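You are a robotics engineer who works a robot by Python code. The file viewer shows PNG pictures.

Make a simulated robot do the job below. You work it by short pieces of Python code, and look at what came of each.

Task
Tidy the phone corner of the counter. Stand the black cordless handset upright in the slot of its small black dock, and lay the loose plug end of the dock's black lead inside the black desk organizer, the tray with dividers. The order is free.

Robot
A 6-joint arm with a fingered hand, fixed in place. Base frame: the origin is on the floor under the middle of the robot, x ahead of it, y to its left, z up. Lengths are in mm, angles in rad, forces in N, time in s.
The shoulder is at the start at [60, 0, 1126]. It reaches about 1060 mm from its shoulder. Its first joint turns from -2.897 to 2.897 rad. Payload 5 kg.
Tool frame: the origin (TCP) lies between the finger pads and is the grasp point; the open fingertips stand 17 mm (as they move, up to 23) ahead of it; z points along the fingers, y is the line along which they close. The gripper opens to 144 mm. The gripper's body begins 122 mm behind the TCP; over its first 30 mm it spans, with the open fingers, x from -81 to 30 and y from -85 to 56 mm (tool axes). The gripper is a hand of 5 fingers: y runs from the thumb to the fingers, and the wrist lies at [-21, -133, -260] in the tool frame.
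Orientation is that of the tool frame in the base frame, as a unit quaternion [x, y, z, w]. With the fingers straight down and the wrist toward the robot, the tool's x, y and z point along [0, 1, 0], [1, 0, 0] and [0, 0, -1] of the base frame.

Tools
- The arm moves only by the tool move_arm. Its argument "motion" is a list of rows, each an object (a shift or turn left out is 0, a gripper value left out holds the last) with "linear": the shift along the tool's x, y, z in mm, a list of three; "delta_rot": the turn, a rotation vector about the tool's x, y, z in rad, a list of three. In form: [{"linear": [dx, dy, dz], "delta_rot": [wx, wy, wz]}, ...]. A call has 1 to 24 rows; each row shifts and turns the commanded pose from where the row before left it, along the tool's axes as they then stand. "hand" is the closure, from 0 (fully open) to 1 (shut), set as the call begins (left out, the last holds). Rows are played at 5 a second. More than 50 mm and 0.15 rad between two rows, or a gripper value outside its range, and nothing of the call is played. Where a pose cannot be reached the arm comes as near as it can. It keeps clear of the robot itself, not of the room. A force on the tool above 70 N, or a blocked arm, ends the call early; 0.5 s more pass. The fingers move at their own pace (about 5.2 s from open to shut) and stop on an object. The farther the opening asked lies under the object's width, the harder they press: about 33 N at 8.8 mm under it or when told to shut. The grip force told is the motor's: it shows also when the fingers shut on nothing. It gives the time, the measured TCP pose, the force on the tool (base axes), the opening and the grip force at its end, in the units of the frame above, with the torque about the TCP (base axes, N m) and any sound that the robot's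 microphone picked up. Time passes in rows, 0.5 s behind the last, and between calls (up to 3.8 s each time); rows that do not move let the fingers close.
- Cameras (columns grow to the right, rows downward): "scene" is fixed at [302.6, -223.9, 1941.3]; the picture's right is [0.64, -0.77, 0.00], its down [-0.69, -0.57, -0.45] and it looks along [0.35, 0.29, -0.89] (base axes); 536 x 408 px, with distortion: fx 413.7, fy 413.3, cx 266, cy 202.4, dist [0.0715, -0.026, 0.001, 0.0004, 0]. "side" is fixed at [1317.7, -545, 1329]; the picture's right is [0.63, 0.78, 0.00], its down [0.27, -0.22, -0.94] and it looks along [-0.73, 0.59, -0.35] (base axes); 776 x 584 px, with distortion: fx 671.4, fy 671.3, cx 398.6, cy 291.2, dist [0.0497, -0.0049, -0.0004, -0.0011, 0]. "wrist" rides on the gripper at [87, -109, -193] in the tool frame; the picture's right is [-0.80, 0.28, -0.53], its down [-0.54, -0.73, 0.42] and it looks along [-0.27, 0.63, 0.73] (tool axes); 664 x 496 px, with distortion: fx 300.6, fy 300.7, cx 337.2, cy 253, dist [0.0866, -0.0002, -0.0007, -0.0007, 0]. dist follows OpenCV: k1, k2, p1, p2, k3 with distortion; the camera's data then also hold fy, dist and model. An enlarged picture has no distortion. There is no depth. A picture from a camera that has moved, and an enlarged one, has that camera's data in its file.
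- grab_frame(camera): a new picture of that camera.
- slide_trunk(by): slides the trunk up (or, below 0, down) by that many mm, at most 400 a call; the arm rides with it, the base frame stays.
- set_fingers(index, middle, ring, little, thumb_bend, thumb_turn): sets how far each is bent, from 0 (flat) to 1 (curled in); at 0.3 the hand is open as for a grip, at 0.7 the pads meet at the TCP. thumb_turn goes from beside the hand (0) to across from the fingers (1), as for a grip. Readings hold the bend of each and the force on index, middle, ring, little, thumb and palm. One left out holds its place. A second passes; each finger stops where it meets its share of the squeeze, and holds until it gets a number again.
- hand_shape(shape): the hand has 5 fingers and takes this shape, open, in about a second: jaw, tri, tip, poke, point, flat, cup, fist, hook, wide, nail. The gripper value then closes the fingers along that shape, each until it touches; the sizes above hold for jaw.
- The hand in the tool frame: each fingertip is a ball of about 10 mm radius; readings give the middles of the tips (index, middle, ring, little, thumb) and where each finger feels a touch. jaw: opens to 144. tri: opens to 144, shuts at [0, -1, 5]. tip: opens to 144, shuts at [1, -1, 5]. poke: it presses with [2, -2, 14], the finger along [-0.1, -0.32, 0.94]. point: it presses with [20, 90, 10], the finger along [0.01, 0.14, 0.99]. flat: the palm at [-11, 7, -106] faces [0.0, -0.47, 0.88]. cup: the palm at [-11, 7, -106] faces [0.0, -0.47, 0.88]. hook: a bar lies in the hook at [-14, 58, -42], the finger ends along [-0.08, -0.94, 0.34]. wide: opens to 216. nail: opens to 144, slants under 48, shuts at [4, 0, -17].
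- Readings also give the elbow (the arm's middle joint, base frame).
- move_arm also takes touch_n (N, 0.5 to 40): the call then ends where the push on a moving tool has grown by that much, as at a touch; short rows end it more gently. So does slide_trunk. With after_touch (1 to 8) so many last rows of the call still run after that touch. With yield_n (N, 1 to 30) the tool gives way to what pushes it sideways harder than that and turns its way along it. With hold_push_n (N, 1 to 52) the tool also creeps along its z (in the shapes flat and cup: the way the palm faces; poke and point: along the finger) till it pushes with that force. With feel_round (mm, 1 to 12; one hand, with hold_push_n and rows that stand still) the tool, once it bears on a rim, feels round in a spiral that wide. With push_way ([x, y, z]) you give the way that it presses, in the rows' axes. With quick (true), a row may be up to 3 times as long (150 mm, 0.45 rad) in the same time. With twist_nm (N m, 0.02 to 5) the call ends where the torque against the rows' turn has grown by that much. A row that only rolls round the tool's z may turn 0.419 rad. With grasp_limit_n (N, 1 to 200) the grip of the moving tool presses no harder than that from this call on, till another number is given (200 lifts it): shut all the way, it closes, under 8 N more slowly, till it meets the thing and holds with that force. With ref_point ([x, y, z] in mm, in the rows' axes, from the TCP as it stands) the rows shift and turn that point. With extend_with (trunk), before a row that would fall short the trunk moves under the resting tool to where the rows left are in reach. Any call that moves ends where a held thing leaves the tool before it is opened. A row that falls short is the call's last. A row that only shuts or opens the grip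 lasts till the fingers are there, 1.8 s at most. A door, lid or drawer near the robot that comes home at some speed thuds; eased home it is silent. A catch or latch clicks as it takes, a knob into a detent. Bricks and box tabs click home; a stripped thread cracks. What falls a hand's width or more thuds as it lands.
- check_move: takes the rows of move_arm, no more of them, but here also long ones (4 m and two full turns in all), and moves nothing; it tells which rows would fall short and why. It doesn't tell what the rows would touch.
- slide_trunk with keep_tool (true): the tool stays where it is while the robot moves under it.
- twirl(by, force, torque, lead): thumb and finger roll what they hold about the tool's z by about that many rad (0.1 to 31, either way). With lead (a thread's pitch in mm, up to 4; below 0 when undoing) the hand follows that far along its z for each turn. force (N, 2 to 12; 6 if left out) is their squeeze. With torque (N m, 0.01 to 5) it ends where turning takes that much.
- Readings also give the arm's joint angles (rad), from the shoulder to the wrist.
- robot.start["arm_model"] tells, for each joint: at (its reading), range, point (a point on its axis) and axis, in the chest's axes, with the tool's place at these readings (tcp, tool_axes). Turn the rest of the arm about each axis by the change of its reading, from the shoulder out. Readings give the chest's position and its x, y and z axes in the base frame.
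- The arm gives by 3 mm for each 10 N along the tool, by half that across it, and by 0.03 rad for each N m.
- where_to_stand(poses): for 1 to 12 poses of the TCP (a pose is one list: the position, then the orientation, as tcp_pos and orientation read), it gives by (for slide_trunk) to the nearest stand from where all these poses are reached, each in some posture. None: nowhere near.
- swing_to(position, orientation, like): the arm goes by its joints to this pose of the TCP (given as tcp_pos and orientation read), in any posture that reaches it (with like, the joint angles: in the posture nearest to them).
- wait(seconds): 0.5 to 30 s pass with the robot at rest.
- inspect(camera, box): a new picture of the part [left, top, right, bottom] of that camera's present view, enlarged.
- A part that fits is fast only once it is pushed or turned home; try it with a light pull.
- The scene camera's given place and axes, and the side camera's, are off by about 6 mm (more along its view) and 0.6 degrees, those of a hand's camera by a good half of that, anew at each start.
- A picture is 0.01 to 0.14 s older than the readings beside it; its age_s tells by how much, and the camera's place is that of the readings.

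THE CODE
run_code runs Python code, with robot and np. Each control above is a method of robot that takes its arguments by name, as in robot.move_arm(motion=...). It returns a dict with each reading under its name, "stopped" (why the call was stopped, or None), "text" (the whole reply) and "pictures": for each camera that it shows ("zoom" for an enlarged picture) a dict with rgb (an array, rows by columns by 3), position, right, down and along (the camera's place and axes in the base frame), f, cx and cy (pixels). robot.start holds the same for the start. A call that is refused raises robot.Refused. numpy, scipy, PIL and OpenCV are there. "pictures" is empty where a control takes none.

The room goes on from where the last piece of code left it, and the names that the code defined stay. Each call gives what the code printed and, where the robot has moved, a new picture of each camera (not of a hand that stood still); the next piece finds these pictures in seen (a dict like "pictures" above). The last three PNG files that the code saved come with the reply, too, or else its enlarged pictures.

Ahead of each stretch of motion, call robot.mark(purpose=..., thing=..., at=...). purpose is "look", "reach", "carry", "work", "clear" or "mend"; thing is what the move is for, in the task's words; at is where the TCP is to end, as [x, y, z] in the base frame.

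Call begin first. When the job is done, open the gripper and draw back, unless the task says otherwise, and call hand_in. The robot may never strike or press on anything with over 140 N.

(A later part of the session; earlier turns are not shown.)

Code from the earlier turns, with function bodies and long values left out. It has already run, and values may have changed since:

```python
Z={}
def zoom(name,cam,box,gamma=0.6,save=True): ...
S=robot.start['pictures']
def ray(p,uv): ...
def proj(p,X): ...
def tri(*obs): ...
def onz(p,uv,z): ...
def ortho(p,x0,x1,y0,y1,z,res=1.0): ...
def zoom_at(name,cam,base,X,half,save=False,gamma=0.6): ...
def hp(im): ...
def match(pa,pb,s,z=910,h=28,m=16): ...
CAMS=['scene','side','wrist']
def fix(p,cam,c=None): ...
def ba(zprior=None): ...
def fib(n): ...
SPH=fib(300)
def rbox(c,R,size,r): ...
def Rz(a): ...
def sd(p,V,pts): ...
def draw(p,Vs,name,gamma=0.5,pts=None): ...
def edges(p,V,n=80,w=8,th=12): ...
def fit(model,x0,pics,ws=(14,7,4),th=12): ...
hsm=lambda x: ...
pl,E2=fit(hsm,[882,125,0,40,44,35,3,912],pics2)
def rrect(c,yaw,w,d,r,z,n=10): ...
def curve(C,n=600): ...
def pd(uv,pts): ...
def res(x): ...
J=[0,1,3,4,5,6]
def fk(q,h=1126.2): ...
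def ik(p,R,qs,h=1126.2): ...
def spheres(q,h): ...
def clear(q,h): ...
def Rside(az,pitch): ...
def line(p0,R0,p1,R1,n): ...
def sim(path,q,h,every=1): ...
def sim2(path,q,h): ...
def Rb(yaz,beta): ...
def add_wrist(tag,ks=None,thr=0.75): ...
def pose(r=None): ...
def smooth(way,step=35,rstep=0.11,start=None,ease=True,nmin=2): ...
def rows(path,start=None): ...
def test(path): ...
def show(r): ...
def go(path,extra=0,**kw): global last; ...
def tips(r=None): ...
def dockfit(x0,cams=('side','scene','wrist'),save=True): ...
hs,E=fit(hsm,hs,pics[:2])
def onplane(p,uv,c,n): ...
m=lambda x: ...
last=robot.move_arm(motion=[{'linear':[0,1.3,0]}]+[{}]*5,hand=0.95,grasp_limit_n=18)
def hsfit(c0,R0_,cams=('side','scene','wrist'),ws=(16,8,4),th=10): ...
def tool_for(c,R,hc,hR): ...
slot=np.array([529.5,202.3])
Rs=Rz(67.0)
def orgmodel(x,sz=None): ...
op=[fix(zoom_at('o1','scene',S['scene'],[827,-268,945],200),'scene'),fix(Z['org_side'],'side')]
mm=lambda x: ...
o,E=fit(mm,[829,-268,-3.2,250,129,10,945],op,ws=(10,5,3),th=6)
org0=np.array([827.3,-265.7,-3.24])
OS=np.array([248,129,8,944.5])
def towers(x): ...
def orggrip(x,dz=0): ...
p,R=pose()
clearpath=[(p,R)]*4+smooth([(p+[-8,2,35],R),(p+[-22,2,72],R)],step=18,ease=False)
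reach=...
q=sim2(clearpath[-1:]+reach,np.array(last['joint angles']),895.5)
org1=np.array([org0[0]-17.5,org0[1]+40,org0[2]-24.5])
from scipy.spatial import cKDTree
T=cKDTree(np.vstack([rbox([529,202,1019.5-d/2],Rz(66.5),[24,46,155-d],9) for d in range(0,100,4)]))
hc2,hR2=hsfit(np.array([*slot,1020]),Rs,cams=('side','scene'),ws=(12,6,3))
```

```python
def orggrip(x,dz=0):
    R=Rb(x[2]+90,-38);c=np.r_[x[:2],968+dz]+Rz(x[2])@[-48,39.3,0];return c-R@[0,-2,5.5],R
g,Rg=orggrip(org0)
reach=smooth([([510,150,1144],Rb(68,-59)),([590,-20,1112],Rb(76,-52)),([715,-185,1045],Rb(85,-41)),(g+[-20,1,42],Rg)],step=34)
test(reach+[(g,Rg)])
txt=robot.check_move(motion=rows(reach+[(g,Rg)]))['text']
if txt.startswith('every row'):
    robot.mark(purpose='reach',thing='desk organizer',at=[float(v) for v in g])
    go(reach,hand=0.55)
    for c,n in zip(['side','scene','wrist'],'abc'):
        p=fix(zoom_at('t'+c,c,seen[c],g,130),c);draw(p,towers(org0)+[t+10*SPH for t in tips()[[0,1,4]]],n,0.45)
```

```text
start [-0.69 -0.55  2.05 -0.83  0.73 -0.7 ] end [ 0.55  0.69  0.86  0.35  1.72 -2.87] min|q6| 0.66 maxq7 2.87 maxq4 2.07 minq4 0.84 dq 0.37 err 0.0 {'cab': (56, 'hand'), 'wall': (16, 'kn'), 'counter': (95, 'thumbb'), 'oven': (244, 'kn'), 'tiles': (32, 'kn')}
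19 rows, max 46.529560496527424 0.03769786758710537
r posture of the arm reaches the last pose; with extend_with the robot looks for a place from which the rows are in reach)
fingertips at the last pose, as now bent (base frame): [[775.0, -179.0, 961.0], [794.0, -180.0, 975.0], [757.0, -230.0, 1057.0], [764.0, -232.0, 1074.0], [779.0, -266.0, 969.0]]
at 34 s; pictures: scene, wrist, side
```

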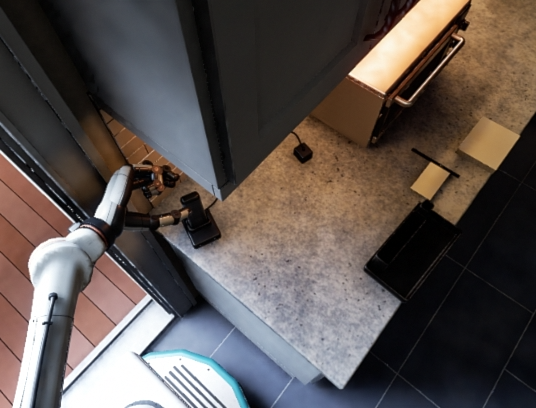

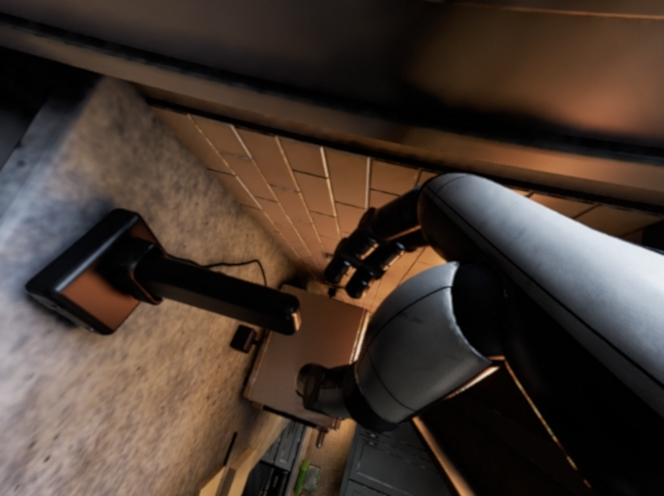

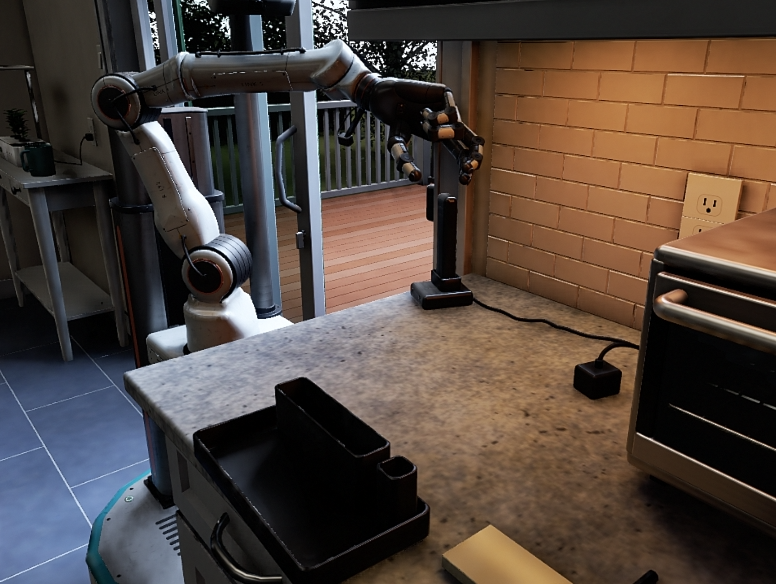

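```python
print(txt)
for b in [-28,-33,-38,-44]:
  for dy in [0,-6]:
    R=Rb(org0[2]+90+dy,b);c=np.r_[org0[:2],968]+Rz(org0[2])@[-62,39.3,0];g=c-R@[0,-2,5.5]
    pa=smooth([([510,150,1144],Rb(68,-59)),([590,-20,1112],Rb(74,-50)),([705,-185,1040],Rb(84+dy,b-3)),(g+[-20,1,40],R)],step=34)+[(g,R)]
    print(b,dy,robot.check_move(motion=rows(pa))['text'][:200]);sim2(pa,np.array(last['joint angles']),895.5)
```

```text
would fall short: row 1, 2, 3, 4, 5, 6, 7, 8, 9, 10, 11, 12, 13, 14, 15, 16, 17, 18, 19 (row 1: the arm would meet the robot's body; short by 11.0 mm and 0.017 rad; another posture of the arm reaches the last pose; with extend_with the robot looks for a place from which the rows are in reach)
fingertips at the last pose, as now bent (base frame): [[775.0, -179.0, 961.0], [794.0, -180.0, 975.0], [757.0, -230.0, 1057.0], [764.0, -232.0, 1074.0], [779.0, -266.0, 969.0]]
-28 0 would fall short: row 1, 2, 3, 4, 5, 6, 7, 8, 9, 10, 11, 12, 13, 14, 15, 16, 17, 18, 19 (row 1: the arm would meet the robot's body; short by 11.0 mm and 0.017 rad; another posture of the arm reaches 
   start [-0.69 -0.55  2.05 -0.83  0.73 -0.7 ] end [ 0.53  0.86  0.52  0.11  2.02 -2.77] min|q6| 0.66 maxq7 2.78 maxq4 2.06 minq4 0.48 dq 0.34 err 0.0 {'cab': (53, 'hand'), 'wall': (16, 'kn'), 'counter': (104, 'thumbb'), 'oven': (239, 'kn'), 'tiles': (32, 'kn')}
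-28 -6 would fall short: row 1, 2, 3, 4, 5, 6, 7, 8, 9, 10, 11, 12, 13, 14, 15, 16, 17, 18 (row 1: the arm would meet the robot's body; short by 11.0 mm and 0.017 rad; another posture of the arm reaches the 
   start [-0.69 -0.55  2.05 -0.83  0.73 -0.7 ] end [ 0.52  0.75  0.72  0.2   1.83 -2.65] min|q6| 0.66 maxq7 2.66 maxq4 2.06 minq4 0.69 dq 0.34 err 0.0 {'cab': (53, 'hand'), 'wall': (16, 'kn'), 'counter': (104, 'thumbb'), 'oven': (234, 'kn'), 'tiles': (32, 'kn')}
-33 0 would fall short: row 1, 2, 3, 4, 5, 6, 7, 8, 9, 10, 11, 12, 13, 14, 15, 16, 17, 18, 19 (row 1: the arm would meet the robot's body; short by 11.0 mm and 0.017 rad; another posture of the arm reaches 
   start [-0.69 -0.55  2.05 -0.83  0.73 -0.7 ] end [ 0.54  0.73  0.77  0.25  1.84 -2.83] min|q6| 0.66 maxq7 2.83 maxq4 2.06 minq4 0.75 dq 0.34 err 0.0 {'cab': (53, 'hand'), 'wall': (16, 'kn'), 'counter': (100, 'thumbb'), 'oven': (248, 'kn'), 'tiles': (32, 'kn')}
-33 -6 would fall short: row 1, 2, 3, 4, 5, 6, 7, 8, 9, 10, 11, 12, 13, 14, 15, 16, 17, 18 (row 1: the arm would meet the robot's body; short by 11.0 mm and 0.017 rad; another posture of the arm reaches the 
   start [-0.69 -0.55  2.05 -0.83  0.73 -0.7 ] end [ 0.53  0.64  0.91  0.31  1.67 -2.72] min|q6| 0.66 maxq7 2.72 maxq4 2.06 minq4 0.89 dq 0.34 err 0.0 {'cab': (53, 'hand'), 'wall': (16, 'kn'), 'counter': (100, 'thumbb'), 'oven': (242, 'kn'), 'tiles': (32, 'kn')}
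-38 0 would fall short: row 1, 2, 3, 4, 5, 6, 7, 8, 9, 10, 11, 12, 13, 14, 15, 16, 17, 18, 19 (row 1: the arm would meet the robot's body; short by 11.0 mm and 0.017 rad; another posture of the arm reaches 
   start [-0.69 -0.55  2.05 -0.83  0.73 -0.7 ] end [ 0.56  0.64  0.94  0.36  1.71 -2.9 ] min|q6| 0.66 maxq7 2.90 maxq4 2.06 minq4 0.93 dq 0.34 err 0.0 {'cab': (53, 'hand'), 'wall': (16, 'kn'), 'counter': (95, 'thumbb'), 'oven': (257, 'kn'), 'tiles': (32, 'kn')}
-38 -6 would fall short: row 1, 2, 3, 4, 5, 6, 7, 8, 9, 10, 11, 12, 13, 14, 15, 16, 17, 18 (row 1: the arm would meet the robot's body; short by 11.0 mm and 0.017 rad; another posture of the arm reaches the 
   start [-0.69 -0.55  2.05 -0.83  0.73 -0.7 ] end [ 0.55  0.56  1.06  0.42  1.55 -2.79] min|q6| 0.66 maxq7 2.79 maxq4 2.06 minq4 1.04 dq 0.34 err 0.0 {'cab': (53, 'hand'), 'wall': (16, 'kn'), 'counter': (95, 'thumbb'), 'oven': (251, 'kn'), 'tiles': (32, 'kn')}
-44 0 would fall short: row 1, 2, 3, 4, 5, 6, 7, 8, 9, 10, 11, 12, 13, 14, 15, 16, 17, 18, 19 (row 1: the arm would meet the robot's body; short by 11.0 mm and 0.017 rad; another posture of the arm reaches 
   start [-0.69 -0.55  2.05 -0.83  0.73 -0.7 ] end [ 0.58  0.56  1.1   0.49  1.59 -3.  ] min|q6| 0.66 maxq7 3.00 maxq4 2.06 minq4 1.09 dq 0.34 err 0.3 {'cab': (53, 'hand'), 'wall': (16, 'kn'), 'counter': (89, 'thumbb'), 'oven': (267, 'kn'), 'tiles': (32, 'kn')}
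-44 -6 would fall short: row 1, 2, 3, 4, 5, 6, 7, 8, 9, 10, 11, 12, 13, 14, 15, 16, 17, 18, 19 (row 1: the arm would meet the robot's body; short by 11.0 mm and 0.017 rad; another posture of the arm reaches 
   start [-0.69 -0.55  2.05 -0.83  0.73 -0.7 ] end [ 0.56  0.49  1.21  0.55  1.44 -2.9 ] min|q6| 0.66 maxq7 2.90 maxq4 2.06 minq4 1.20 dq 0.34 err 0.0 {'cab': (53, 'hand'), 'wall': (16, 'kn'), 'counter': (89, 'thumbb'), 'oven': (261, 'kn'), 'tiles': (32, 'kn')}
at 34 s; pictures: scene, wrist, side
```

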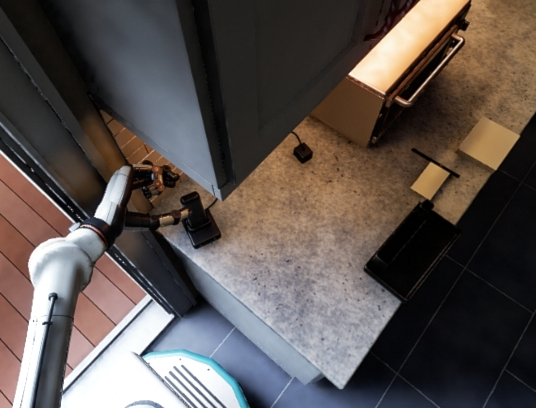

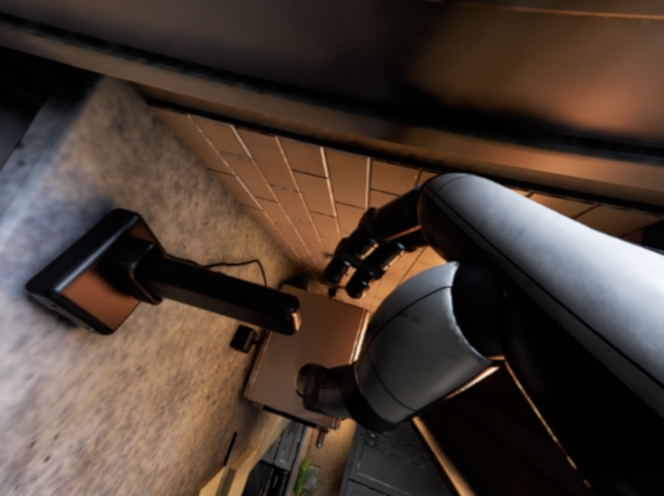

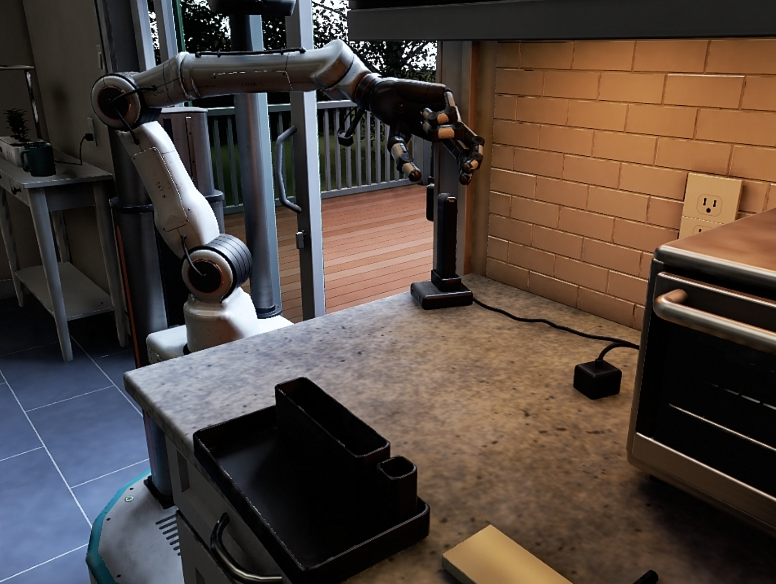

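```python
def orggrip(x,dz=0):
    R=Rb(x[2]+88,-35);c=np.r_[x[:2],968+dz]+Rz(x[2])@[-55,39.3,0];return c-R@[0,-2,5.5],R
g,Rg=orggrip(org0)
reach=smooth([([522,186,1150],Rb(65,-59)),([562,120,1150],Rb(67,-57)),([630,-20,1105],Rb(74,-50)),([718,-180,1042],Rb(83,-38)),(g+[-20,1,42],Rg)],step=32)
test(reach+[(g,Rg)])
for pp,RR in reach[:6]: print(np.round(pp),np.round(T.query(np.array([[12,43,8],[-12,43,8],[0,-44,6],[12,65,-15],[0,-58,-25],[20,65,-50],[87,-109,-193]])@RR.T+pp)[0]-12))
txt=robot.check_move(motion=rows(reach+[(g,Rg)]))['text']
```

```text
start [-0.7  -0.52  2.02 -0.86  0.75 -0.68] end [ 0.54  0.69  0.85  0.31  1.74 -2.81] min|q6| 0.64 maxq7 2.81 maxq4 2.02 minq4 0.82 dq 0.28 err 0.0 {'cab': (35, 'hand'), 'wall': (10, 'kn'), 'counter': (98, 'thumbb'), 'oven': (243, 'kn'), 'tiles': (25, 'kn')}
20 rows, max 46.529560496527374 0.0416557195421264
r posture of the arm reaches the last pose; with extend_with the robot looks for a place from which the rows are in reach)
fingertips at the last pose, as now bent (base frame): [[769.0, -178.0, 961.0], [789.0, -180.0, 975.0], [754.0, -229.0, 1058.0], [762.0, -231.0, 1075.0], [770.0, -265.0, 969.0]]
[ 512.  200. 1141.] [ 28.  47.  50.  55.  73.  76. 232.]
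[ 524.  183. 1150.] [ 32.  50.  64.  52.  84.  69. 225.]
[ 540.  158. 1150.] [ 29.  52.  78.  44.  97.  56. 216.]
[ 556.  130. 1150.] [ 42.  65. 100.  43. 114.  53. 213.]
[ 571.  104. 1149.] [ 62.  83. 125.  52. 135.  52. 217.]
[ 584.   77. 1143.] [ 83. 103. 150.  67. 157.  58. 224.]
at 34 s; pictures: scene, wrist, side
```

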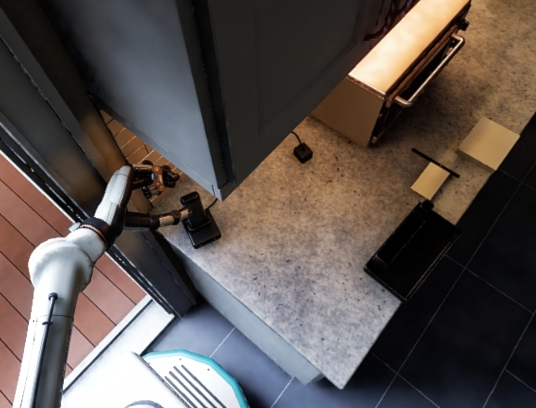

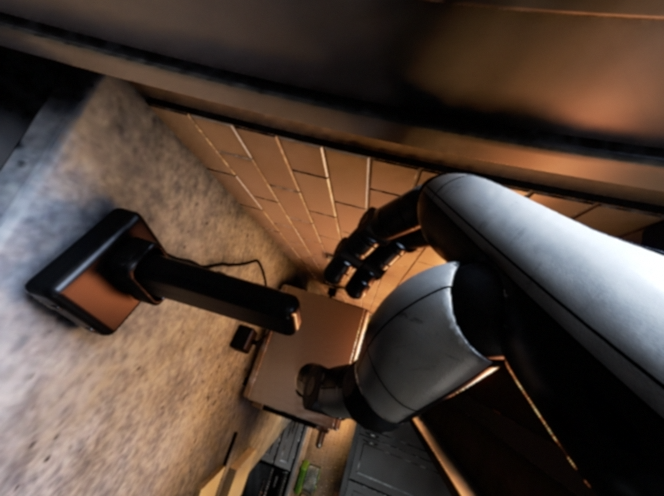

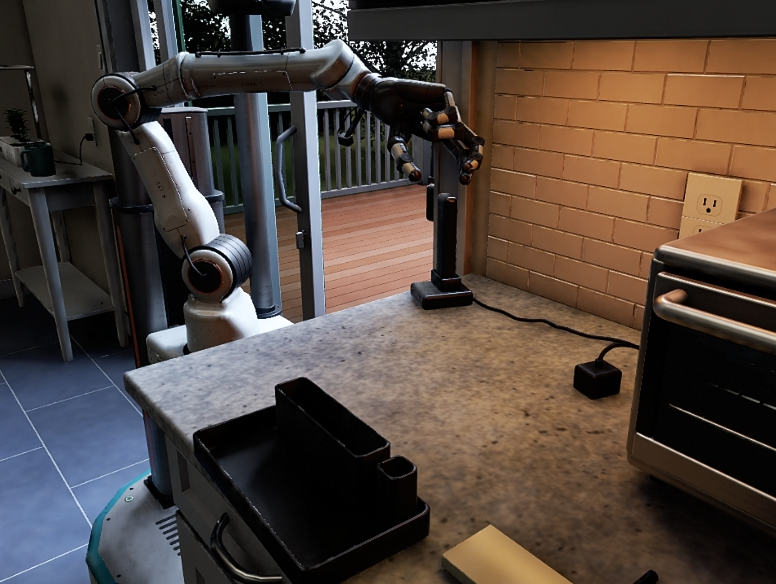

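```python
print(txt)
def qlist(path):
    q=np.array(last['joint angles'])
    for p,R in path:
        q,e=ik(p,R,q,last['chest position'][2]);print(np.round(p),q[J],np.round(fk(q,last['chest position'][2])[2][3]),clear(q,last['chest position'][2])['cab'])
qlist(reach[:9])
reach=smooth([([535,190,1148],Rb(64,-59)),([590,128,1142],Rb(64,-58)),([650,-10,1095],Rb(71,-50)),([720,-175,1040],Rb(82,-38)),(g+[-20,1,42],Rg)],step=32)
txt=robot.check_move(motion=rows(reach+[(g,Rg)]))['text'];print(txt);qlist(reach)
for pp,RR in reach[:9]: print(np.round(pp),np.round(T.query(np.array([[12,43,8],[-12,43,8],[0,-44,6],[12,65,-15],[0,-58,-25],[20,65,-50],[28,45,-100],[25,-45,-90],[87,-109,-193]])@RR.T+pp)[0]-12))
```

```text
would fall short: row 2, 3, 4, 5, 6, 7, 8, 9, 10, 11, 12, 13, 14, 15, 16, 17, 18, 19 (row 2: the arm would meet the robot's body; short by 22.0 mm and 0.0 rad; another posture of the arm reaches the last pose; with extend_with the robot looks for a place from which the rows are in reach)
fingertips at the last pose, as now bent (base frame): [[769.0, -178.0, 961.0], [789.0, -180.0, 975.0], [754.0, -229.0, 1058.0], [762.0, -231.0, 1075.0], [770.0, -265.0, 969.0]]
[ 512.  200. 1141.] [-0.7  -0.52  2.02 -0.86  0.75 -0.68] [ -49.  -91. 1222.] (62, 'kn')
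[ 524.  183. 1150.] [-0.61 -0.52  1.99 -0.71  0.71 -0.83] [ -56.  -80. 1223.] (52, 'kn')
[ 540.  158. 1150.] [-0.48 -0.51  1.98 -0.46  0.66 -1.06] [ -64.  -64. 1223.] (45, 'hand')
[ 556.  130. 1150.] [-0.34 -0.5   1.96 -0.19  0.64 -1.34] [ -67.  -45. 1225.] (38, 'hand')
[ 571.  104. 1149.] [-0.21 -0.47  1.94  0.06  0.68 -1.62] [ -64.  -26. 1228.] (35, 'hand')
[ 584.   77. 1143.] [-0.08 -0.44  1.91  0.26  0.75 -1.88] [ -54.   -9. 1233.] (35, 'hand')
[ 597.   50. 1134.] [ 0.03 -0.39  1.89  0.4   0.83 -2.09] [ -39.    4. 1238.] (36, 'hand')
[ 609.   23. 1123.] [ 0.13 -0.34  1.87  0.5   0.91 -2.26] [ -20.   11. 1242.] (43, 'hand')
[ 621.   -3. 1111.] [ 0.22 -0.27  1.83  0.55  1.   -2.39] [   3.   13. 1247.] (60, 'hand')
every row is in reach
fingertips at the last pose, as now bent (base frame): [[769.0, -178.0, 961.0], [789.0, -180.0, 975.0], [754.0, -229.0, 1058.0], [762.0, -231.0, 1075.0], [770.0, -265.0, 969.0]]
[ 515.  203. 1139.] [-0.7  -0.51  2.01 -0.88  0.74 -0.66] [ -45.  -88. 1224.] (64, 'kn')
[ 534.  191. 1148.] [-0.63 -0.48  1.97 -0.77  0.71 -0.75] [ -43.  -74. 1228.] (50, 'hand')
[ 557.  171. 1147.] [-0.52 -0.45  1.95 -0.61  0.65 -0.9 ] [ -44.  -59. 1231.] (43, 'hand')
[ 577.  146. 1144.] [-0.41 -0.43  1.94 -0.41  0.6  -1.08] [ -43.  -44. 1234.] (42, 'hand')
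[ 594.  121. 1141.] [-0.3  -0.41  1.92 -0.19  0.58 -1.31] [ -40.  -31. 1236.] (40, 'hand')
[ 608.   95. 1134.] [-0.18 -0.38  1.9   0.07  0.61 -1.6 ] [ -34.  -17. 1239.] (38, 'hand')
[ 619.   68. 1125.] [-0.07 -0.35  1.89  0.28  0.68 -1.86] [ -24.   -5. 1242.] (37, 'flange')
[ 630.   40. 1114.] [ 0.04 -0.31  1.86  0.43  0.76 -2.07] [  -9.    3. 1245.] (36, 'flange')
[ 641.   13. 1103.] [ 0.13 -0.25  1.83  0.52  0.85 -2.24] [  10.    7. 1248.] (50, 'flange')
[ 652.  -15. 1093.] [ 0.22 -0.19  1.79  0.56  0.95 -2.37] [  33.    6. 1251.] (72, 'flange')
[ 663.  -42. 1085.] [ 0.29 -0.11  1.71  0.57  1.07 -2.47] [  60.    0. 1252.] (94, 'hand')
[ 674.  -71. 1076.] [ 0.36 -0.02  1.63  0.55  1.18 -2.56] [  89.  -10. 1250.] (112, 'hand')
[ 685.  -99. 1068.] [ 0.41  0.07  1.54  0.52  1.29 -2.62] [ 118.  -25. 1246.] (134, 'hand')
[ 696. -126. 1059.] [ 0.46  0.17  1.43  0.48  1.41 -2.68] [ 147.  -43. 1238.] (157, 'kn')
[ 708. -153. 1049.] [ 0.5   0.27  1.3   0.43  1.52 -2.72] [ 177.  -63. 1226.] (180, 'kn')
[ 722. -178. 1039.] [ 0.52  0.39  1.15  0.38  1.63 -2.76] [ 208.  -85. 1208.] (196, 'elbow')
[ 737. -201. 1026.] [ 0.54  0.52  0.99  0.32  1.72 -2.78] [ 238. -108. 1184.] (202, 'elbow')
[ 747. -215. 1018.] [ 0.55  0.6   0.88  0.29  1.79 -2.79] [ 257. -122. 1165.] (210, 'elbow')
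[ 752. -220. 1015.] [ 0.56  0.64  0.82  0.27  1.82 -2.8 ] [ 266. -128. 1156.] (215, 'elbow')
[ 515.  203. 1139.] [ 30.  47.  46.  56.  69.  76. 110. 105. 227.]
[ 534.  191. 1148.] [ 34.  53.  55.  58.  75.  71. 100.  98. 213.]
[ 557.  171. 1147.] [ 35.  58.  65.  52.  81.  61.  82.  88. 196.]
[ 577.  146. 1144.] [ 49.  71.  85.  51.  93.  52.  67.  88. 183.]
[ 594.  121. 1141.] [ 68.  89. 110.  60. 113.  49.  62.  98. 179.]
[ 608.   95. 1134.] [ 87. 107. 136.  73. 136.  55.  60. 111. 185.]
[ 619.   68. 1125.] [109. 126. 163.  89. 162.  66.  65. 130. 197.]
[ 630.   40. 1114.] [133. 149. 191. 110. 189.  85.  80. 153. 214.]
[ 641.   13. 1103.] [160. 174. 221. 134. 218. 109. 102. 180. 235.]
at 34 s; pictures: scene, wrist, side
```

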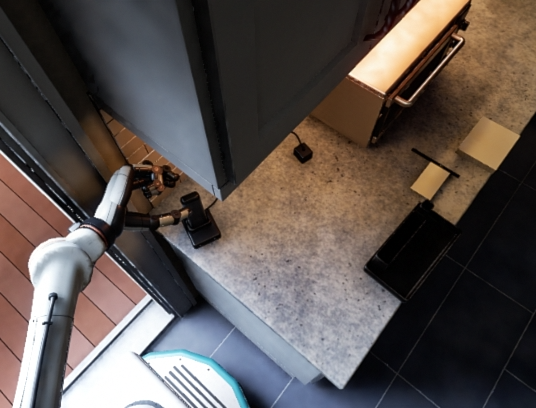

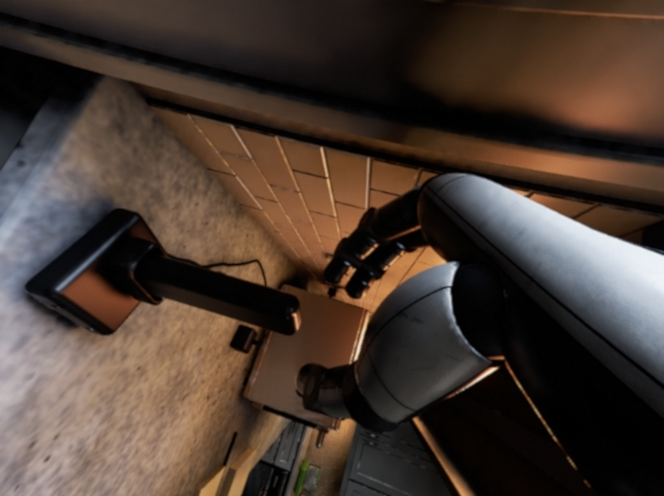

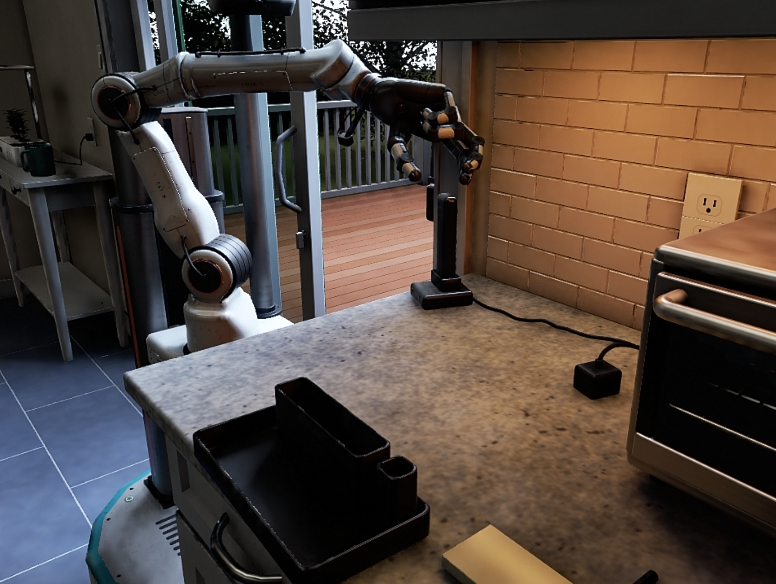

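```python
robot.mark(purpose='reach',thing='desk organizer',at=[float(v) for v in g])
go(reach,hand=0.55)
for c,n in zip(['side','scene','wrist'],'abc'):
    p=fix(zoom_at('t'+c,c,robot.grab_frame(camera=c)['pictures'][c],g,130),c);draw(p,towers(org0)+[t+10*SPH for t in tips()[[0,1,4]]],n,0.45)
```

```text
stopped None
time_s 38.9
tcp_pos [752.3, -219.4, 1015.8]
orientation [0.044, 0.953, -0.016, 0.3]
force [0.4, -0.8, 0.1]
torque [0.02, 0.01, 0.01]
gripper_width 64.4
grip_force 0.0
finger forces [0.1, 0.0, 0.1, 0.1, 0.0, 0.1]
fingertips [[11.8, 43.0, 6.0], [-12.1, 42.9, 5.7], [-34.6, -9.3, -79.4], [-52.0, -11.2, -87.8], [-0.1, -44.1, 4.9]]
joint angles [0.555, 0.628, 0.0, 0.836, 0.272, 1.808, -2.794]
chest position [0.4, -1.1, 896.9]
  + joints allow a turn about the tool's z of [1.92, -0.175]
at 39 s; pictures: scene, wrist, side, a.png, b.png, c.png
```

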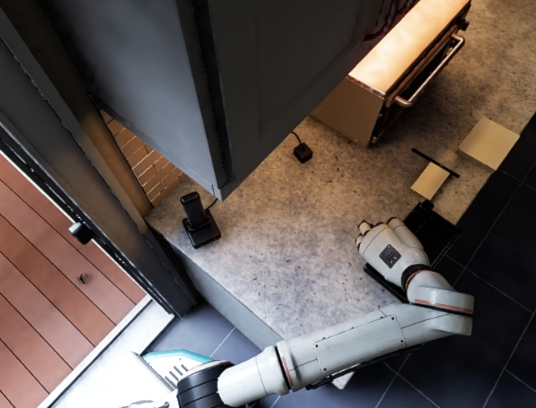

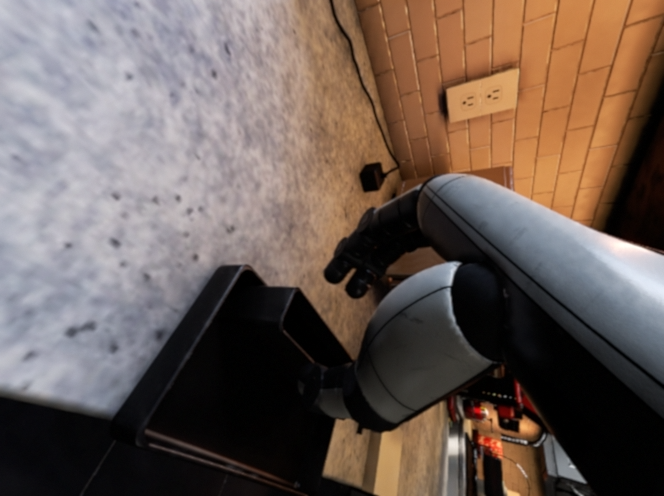

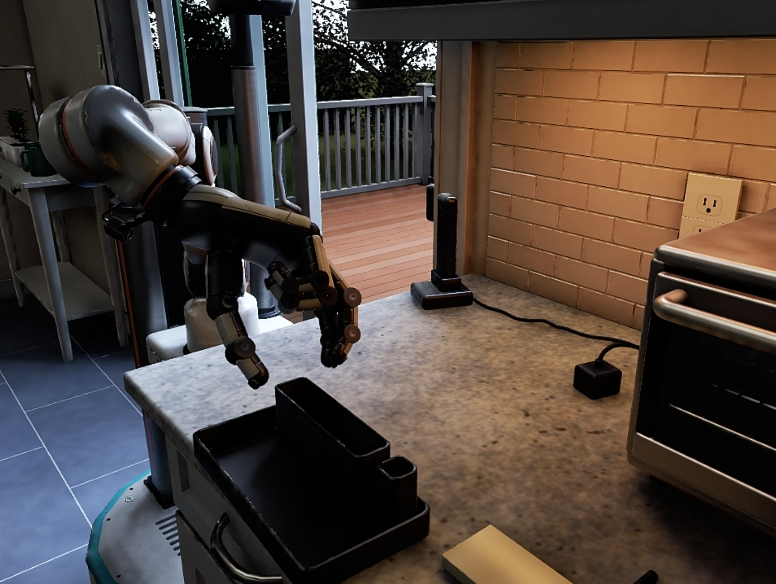

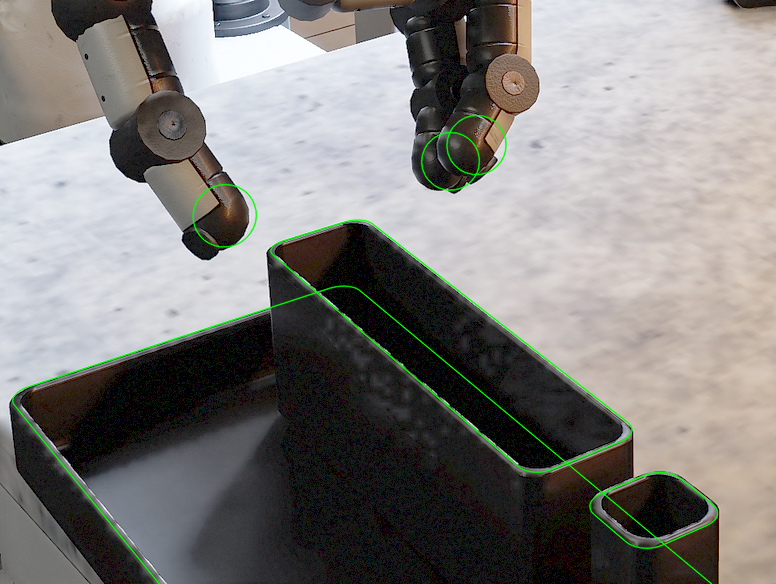

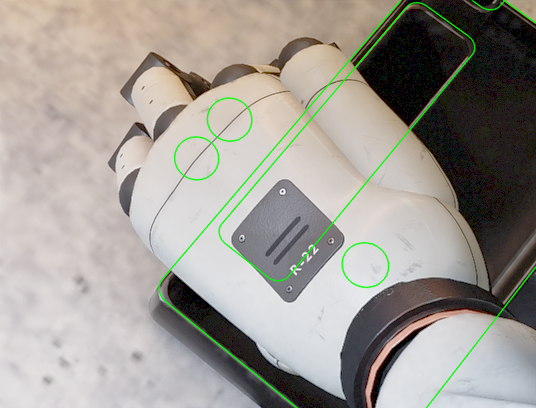

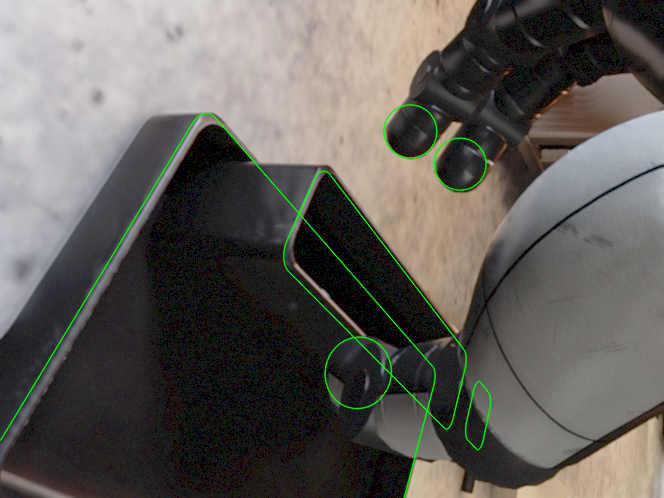

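```python
g2=g+[0,1.5,0]
go(smooth([(g2,Rg)],step=14),hand=0.62)
last=robot.move_arm(motion=[{}]*5,hand=0.85,grasp_limit_n=25);show(last);print(tips())
for c,n in zip(['side','wrist'],'abc'):
    p=fix(zoom_at('t'+c,c,robot.grab_frame(camera=c)['pictures'][c],g+[30,-20,-20],170),c);draw(p,towers(org0)+[t+10*SPH for t in tips()[[0,1,4]]],n,0.45)
```

```text
stopped None
time_s 40.4
tcp_pos [770.7, -219.6, 971.8]
orientation [0.045, 0.952, -0.013, 0.301]
force [1.0, 0.2, -0.2]
torque [0.0, -0.02, -0.02]
gripper_width 55.6
grip_force 0.0
finger forces [0.0, 0.0, 0.0, 0.0, 0.0, 0.1]
fingertips [[12.9, 37.2, 6.4], [-12.0, 37.9, 5.5], [-34.6, -9.3, -79.4], [-51.2, -12.2, -87.2], [0.5, -37.8, 3.7]]
joint angles [0.541, 0.674, 0.0, 0.871, 0.321, 1.723, -2.806]
chest position [0.5, -1.2, 896.9]
  + joints allow a turn about the tool's z of [1.745, -0.175]
stopped None
time_s 42.3
tcp_pos [770.6, -219.5, 971.6]
orientation [0.045, 0.952, -0.012, 0.302]
force [0.0, 0.3, -0.4]
torque [-0.02, 0.0, 0.04]
gripper_width 35.6
grip_force 25.0
finger forces [11.2, 11.3, 0.1, 0.0, 22.1, 0.0]
fingertips [[11.6, 26.7, 5.2], [-13.1, 27.9, 5.8], [-35.0, -8.0, -92.4], [-52.2, -8.1, -99.8], [-0.2, -28.0, 4.3]]
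joint angles [0.543, 0.674, 0.0, 0.871, 0.321, 1.724, -2.808]
chest position [0.5, -1.1, 896.9]
  + mean force [-0.22, 0.23, 0.04]
  + touch [[11.9, 19.5, 5.2], [-13.1, 20.5, 4.9], None, None, [0.0, -20.6, 4.2]]
  + joints allow a turn about the tool's z of [1.745, -0.175]
[[ 766.63 -192.27  960.78]
 [ 787.18 -193.04  974.53]
 [ 745.28 -225.59 1067.25]
 [ 755.01 -226.67 1083.21]
 [ 770.63 -247.61  968.08]]
at 42 s; pictures: scene, wrist, side, a.png, b.png
```

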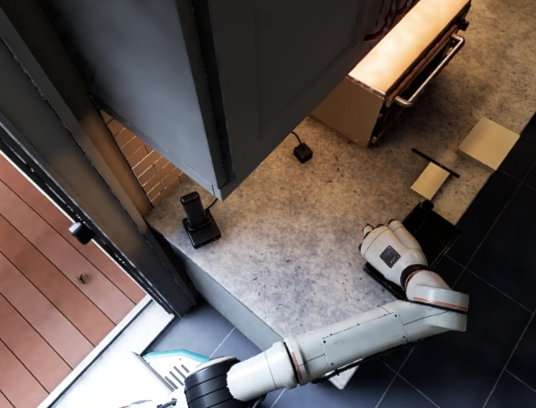

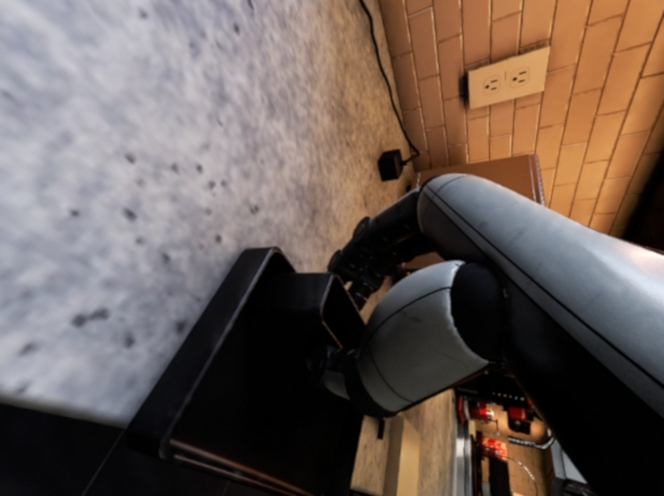

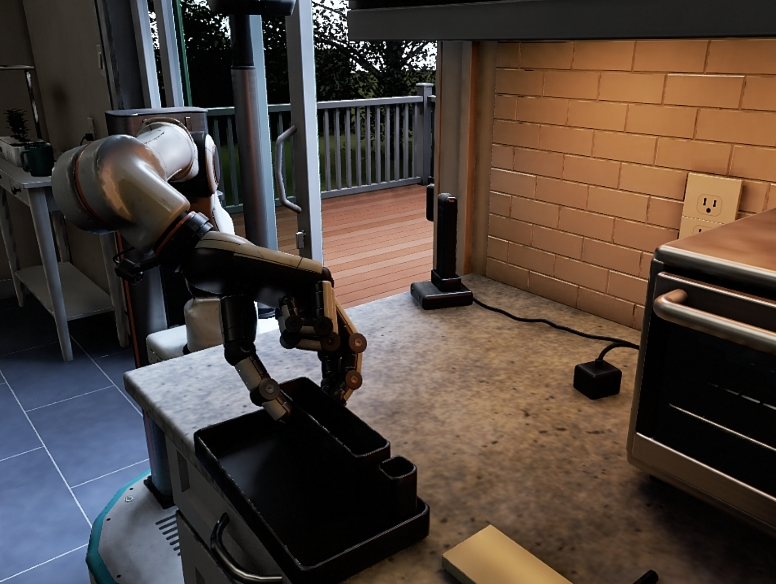

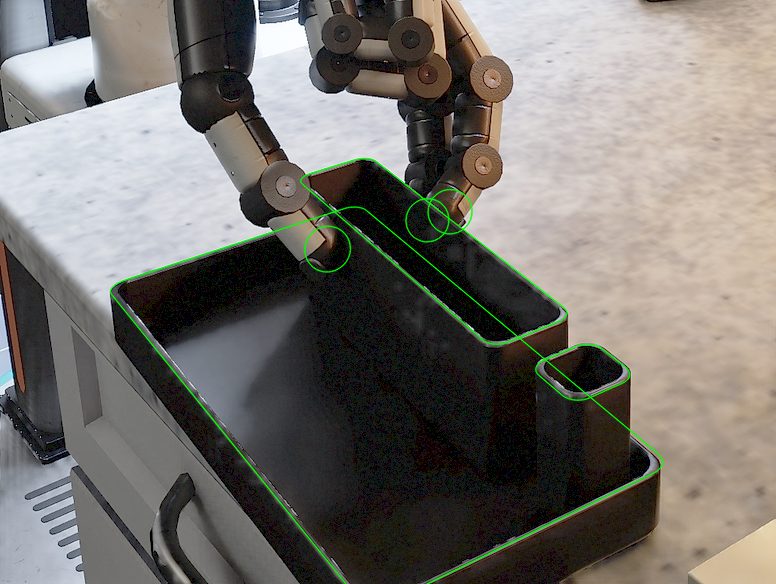

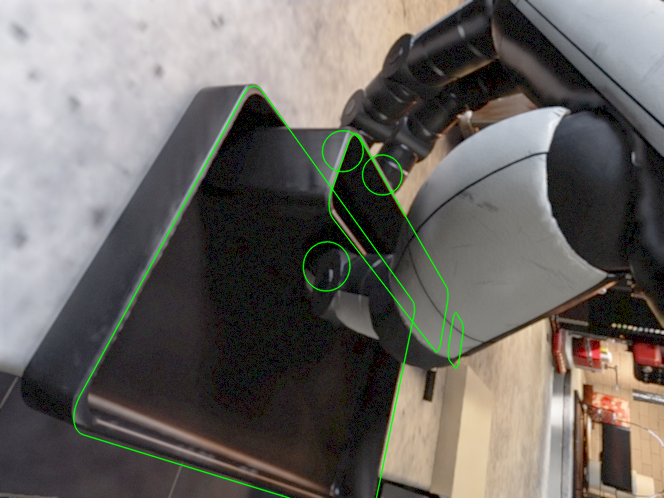

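```python
org1=org0+[-16,40.5,-24.5]
def orgmove(x,x0):
    return tool_for([*x[:2],0.5],Rz(x[2]),np.r_[x0[:2],0],Rz(x0[2]))
path=[orgmove(org0+(org1-org0)*t,org0) for t in [.06,.17,.3,.43,.56,.69,.81,.91,.97,1]]
test(path)
robot.mark(purpose='work',thing='desk organizer (slide it a little so that the lead reaches it)',at=[float(v) for v in path[-1][0]])
go(path,touch_n=14)
def orgfit(x0):
    op=[fix(zoom_at('o'+c,c,S[c],[*x0[:2],945],190),c) for c in ['scene','side']]
    x,E=fit(orgmodel,x0,op,ws=(16,8,4),th=6)
    for p,e,n in zip(op,E,'ab'): draw(p,[orgmodel(x)]+towers(x),n,0.45,pts=e)
    print('moved',np.linalg.norm(x[:2]-org0[:2]),x-org0);return x
org=orgfit(org1)
```

```text
start [ 0.53  0.65  0.92  0.34  1.67 -2.78] end [ 0.37  0.37  1.33  0.47  1.05 -2.23] min|q6| 1.05 maxq7 2.78 maxq4 1.33 minq4 0.92 dq 0.09 err 0.0 {'cab': (158, 'fore'), 'wall': (335, 'upper'), 'counter': (97, 'thumbb'), 'oven': (196, 'kn'), 'tiles': (395, 'elbow')}
10 rows, max 8.18130797800306 0.055588736676019435
every row is in reach
fingertips at the last pose, as now bent (base frame): [[786.0, -133.0, 961.0], [805.0, -143.0, 975.0], [754.0, -155.0, 1067.0], [762.0, -160.0, 1084.0], [767.0, -186.0, 969.0]]
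stopped None
time_s 45.7
tcp_pos [780.4, -160.8, 973.2]
orientation [0.244, 0.921, -0.077, 0.293]
force [0.0, 0.8, 0.5]
torque [0.08, -0.01, 0.11]
gripper_width 34.9
grip_force 24.9
finger forces [11.7, 11.4, 0.0, 0.0, 22.4, 0.0]
fingertips [[12.7, 25.9, 4.0], [-12.5, 27.6, 5.3], [-34.8, -8.2, -92.5], [-53.3, -8.1, -99.9], [-0.2, -28.0, 4.3]]
joint angles [0.374, 0.37, 0.0, 1.33, 0.463, 1.051, -2.236]
chest position [0.4, -0.8, 896.9]
  + touch [[12.0, 19.6, 4.6], [-12.5, 20.6, 5.3], None, None, [0.5, -20.3, 4.0]]
  + joints allow a turn about the tool's z of [0.873, -0.873]
[ 812.91 -223.94  -28.44] med 0.4132760746593379 80
moved 44.16862844288414 [-14.39  41.76 -25.2 ]
at 46 s; pictures: scene, wrist, side, a.png, b.png
```

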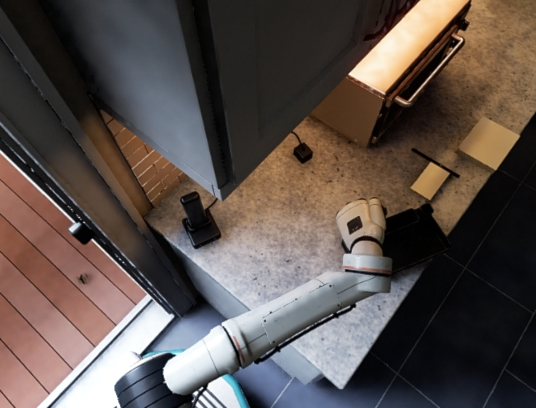

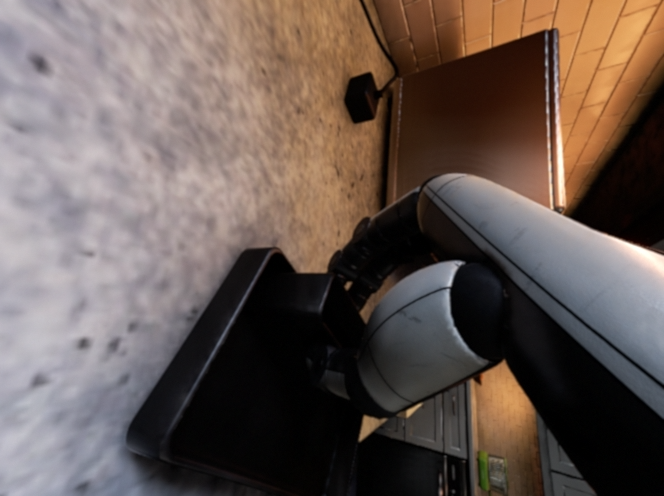

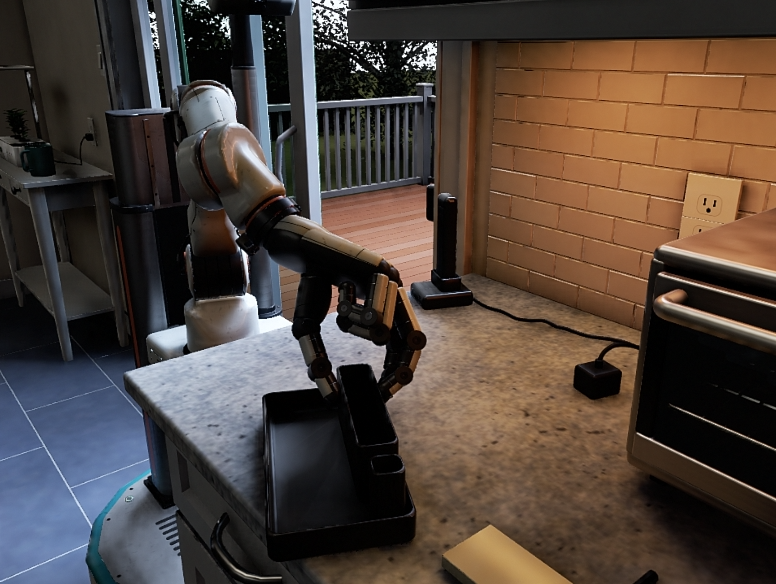

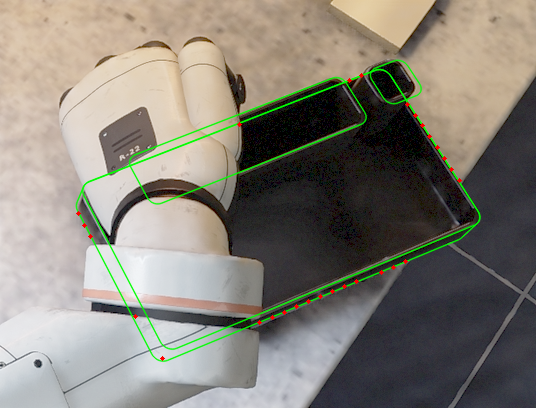

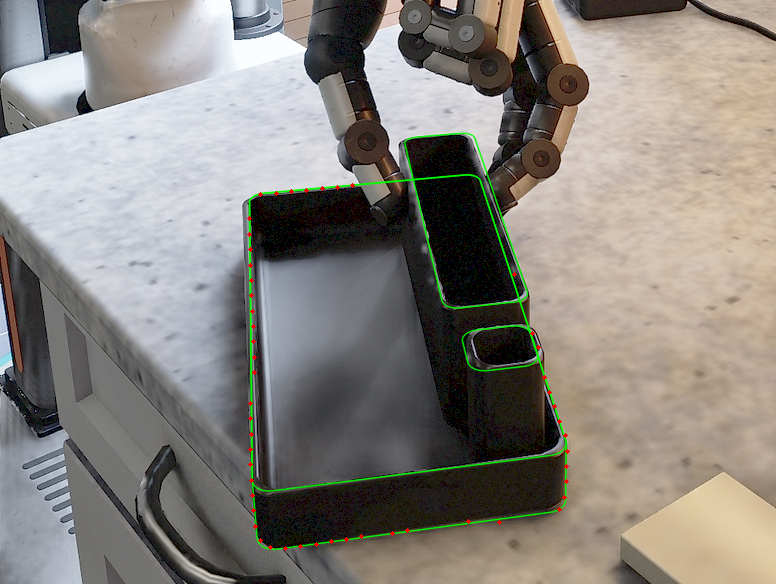

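```python
pp=[fix(zoom_at('p'+c,c,seen[c],[888,140,945],70),c) for c in CAMS]
m=lambda x:hsm([x[0],x[1],x[2],pl[3],pl[4],pl[5],pl[6],x[3]])
pl1,E=fit(m,[886,129,5,914.4],pp,ws=(25,12,6,4))
for p,e,n in zip(pp,E,'abc'): draw(p,[m(pl1)],n,pts=e)
```

```text
[886.54 129.8  -15.   914.47] med 0.10374191364873725 140
at 46 s; pictures: a.png, b.png, c.png
```

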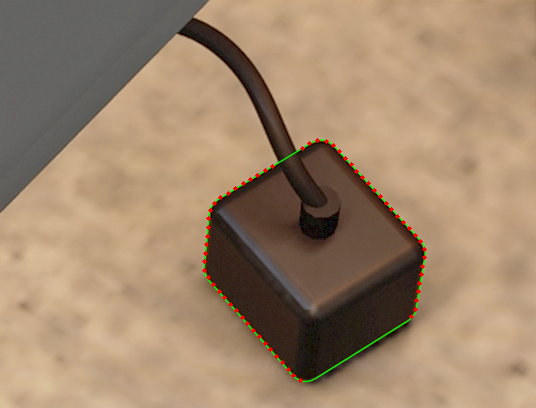

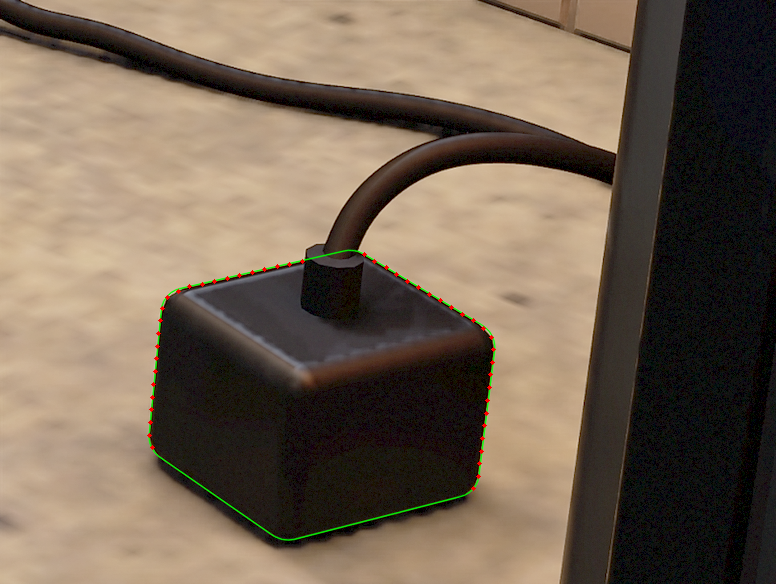

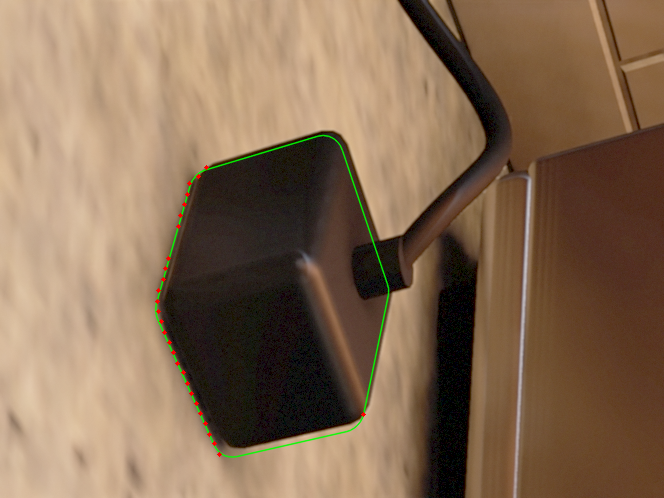

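```python
Rp=Rb(pl1[2],17);Gp=np.array([pl1[0],pl1[1],938])+Rz(pl1[2])@[0,-1.5,0]-Rp@[0,-1.5,5.5];print(Gp)
p,R=pose()
clearpath=[(p,R)]*3+smooth([(p+[-6,3,40],R)],step=14,ease=False)
reach=smooth([([778,-125,1020],Rb(50,-29)),([808,-25,1000],Rb(20,-8)),([858,65,985],Rb(-8,13)),(Gp-38*Rp[:,2]+[-2,-6,0],Rp)],step=32,rstep=0.11,start=clearpath[-1])
print(len(reach));qlist(clearpath[-1:]+reach+[(Gp,Rp)])
print(robot.check_move(motion=rows(clearpath[-1:]+reach+[(Gp,Rp)]))['text'])
```

```text
[887.18 126.41 943.26]
17
[ 774. -158. 1013.] [ 0.37  0.36  1.25  0.39  1.13 -2.18] [ 210.  -58. 1214.] (148, 'fore')
[ 775. -151. 1015.] [ 0.35  0.36  1.24  0.36  1.12 -2.1 ] [ 210.  -55. 1215.] (140, 'fore')
[ 776. -138. 1019.] [ 0.32  0.36  1.22  0.28  1.11 -1.94] [ 212.  -49. 1215.] (123, 'fore')
[ 779. -121. 1020.] [ 0.27  0.37  1.19  0.19  1.1  -1.74] [ 218.  -43. 1213.] (105, 'fore')
[ 782. -104. 1018.] [ 0.23  0.38  1.16  0.13  1.1  -1.57] [ 224.  -39. 1210.] (91, 'fore')
[ 787.  -86. 1015.] [ 0.2   0.41  1.12  0.07  1.11 -1.4 ] [ 232.  -35. 1207.] (79, 'fore')
[ 792.  -69. 1011.] [ 0.17  0.44  1.08  0.    1.12 -1.24] [ 242.  -30. 1201.] (69, 'fore')
[ 798.  -52. 1006.] [ 0.14  0.47  1.03 -0.06  1.15 -1.09] [ 254.  -26. 1194.] (62, 'fore')
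[ 804.  -35. 1002.] [ 0.11  0.51  0.97 -0.12  1.19 -0.95] [ 267.  -22. 1186.] (53, 'wrist')
[811. -19. 999.] [ 0.08  0.55  0.92 -0.16  1.22 -0.81] [ 277.  -18. 1178.] (44, 'wrist')
[818.  -4. 996.] [ 0.07  0.57  0.9  -0.17  1.21 -0.69] [ 282.  -15. 1174.] (40, 'wrist')
[826.  11. 994.] [ 0.05  0.59  0.88 -0.17  1.2  -0.56] [ 288.  -12. 1170.] (37, 'wrist')
[835.  25. 991.] [ 0.04  0.61  0.86 -0.18  1.19 -0.43] [ 295.   -9. 1164.] (36, 'wrist')
[844.  41. 988.] [ 0.02  0.64  0.83 -0.2   1.19 -0.3 ] [ 302.   -5. 1158.] (35, 'wrist')
[855.  60. 986.] [-0.    0.67  0.79 -0.22  1.19 -0.16] [ 310.    1. 1150.] (35, 'wrist')
[869.  84. 983.] [-0.04  0.7   0.75 -0.25  1.17 -0.02] [ 318.   10. 1142.] (38, 'wrist')
[878. 102. 980.] [-0.06  0.73  0.71 -0.28  1.17  0.07] [ 325.   17. 1134.] (42, 'wrist')
[882. 110. 980.] [-0.08  0.75  0.69 -0.3   1.17  0.11] [ 328.   21. 1130.] (44, 'wrist')
[887. 126. 943.] [-0.1   0.75  0.79 -0.28  1.06  0.17] [ 327.   27. 1131.] (80, 'wrist')
every row is in reach
fingertips at the last pose, as now bent (base frame): [[914.0, 133.0, 941.0], [909.0, 109.0, 933.0], [863.0, 70.0, 1021.0], [857.0, 52.0, 1022.0], [859.0, 135.0, 938.0]]
at 46 s; pictures: scene, wrist, side
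```

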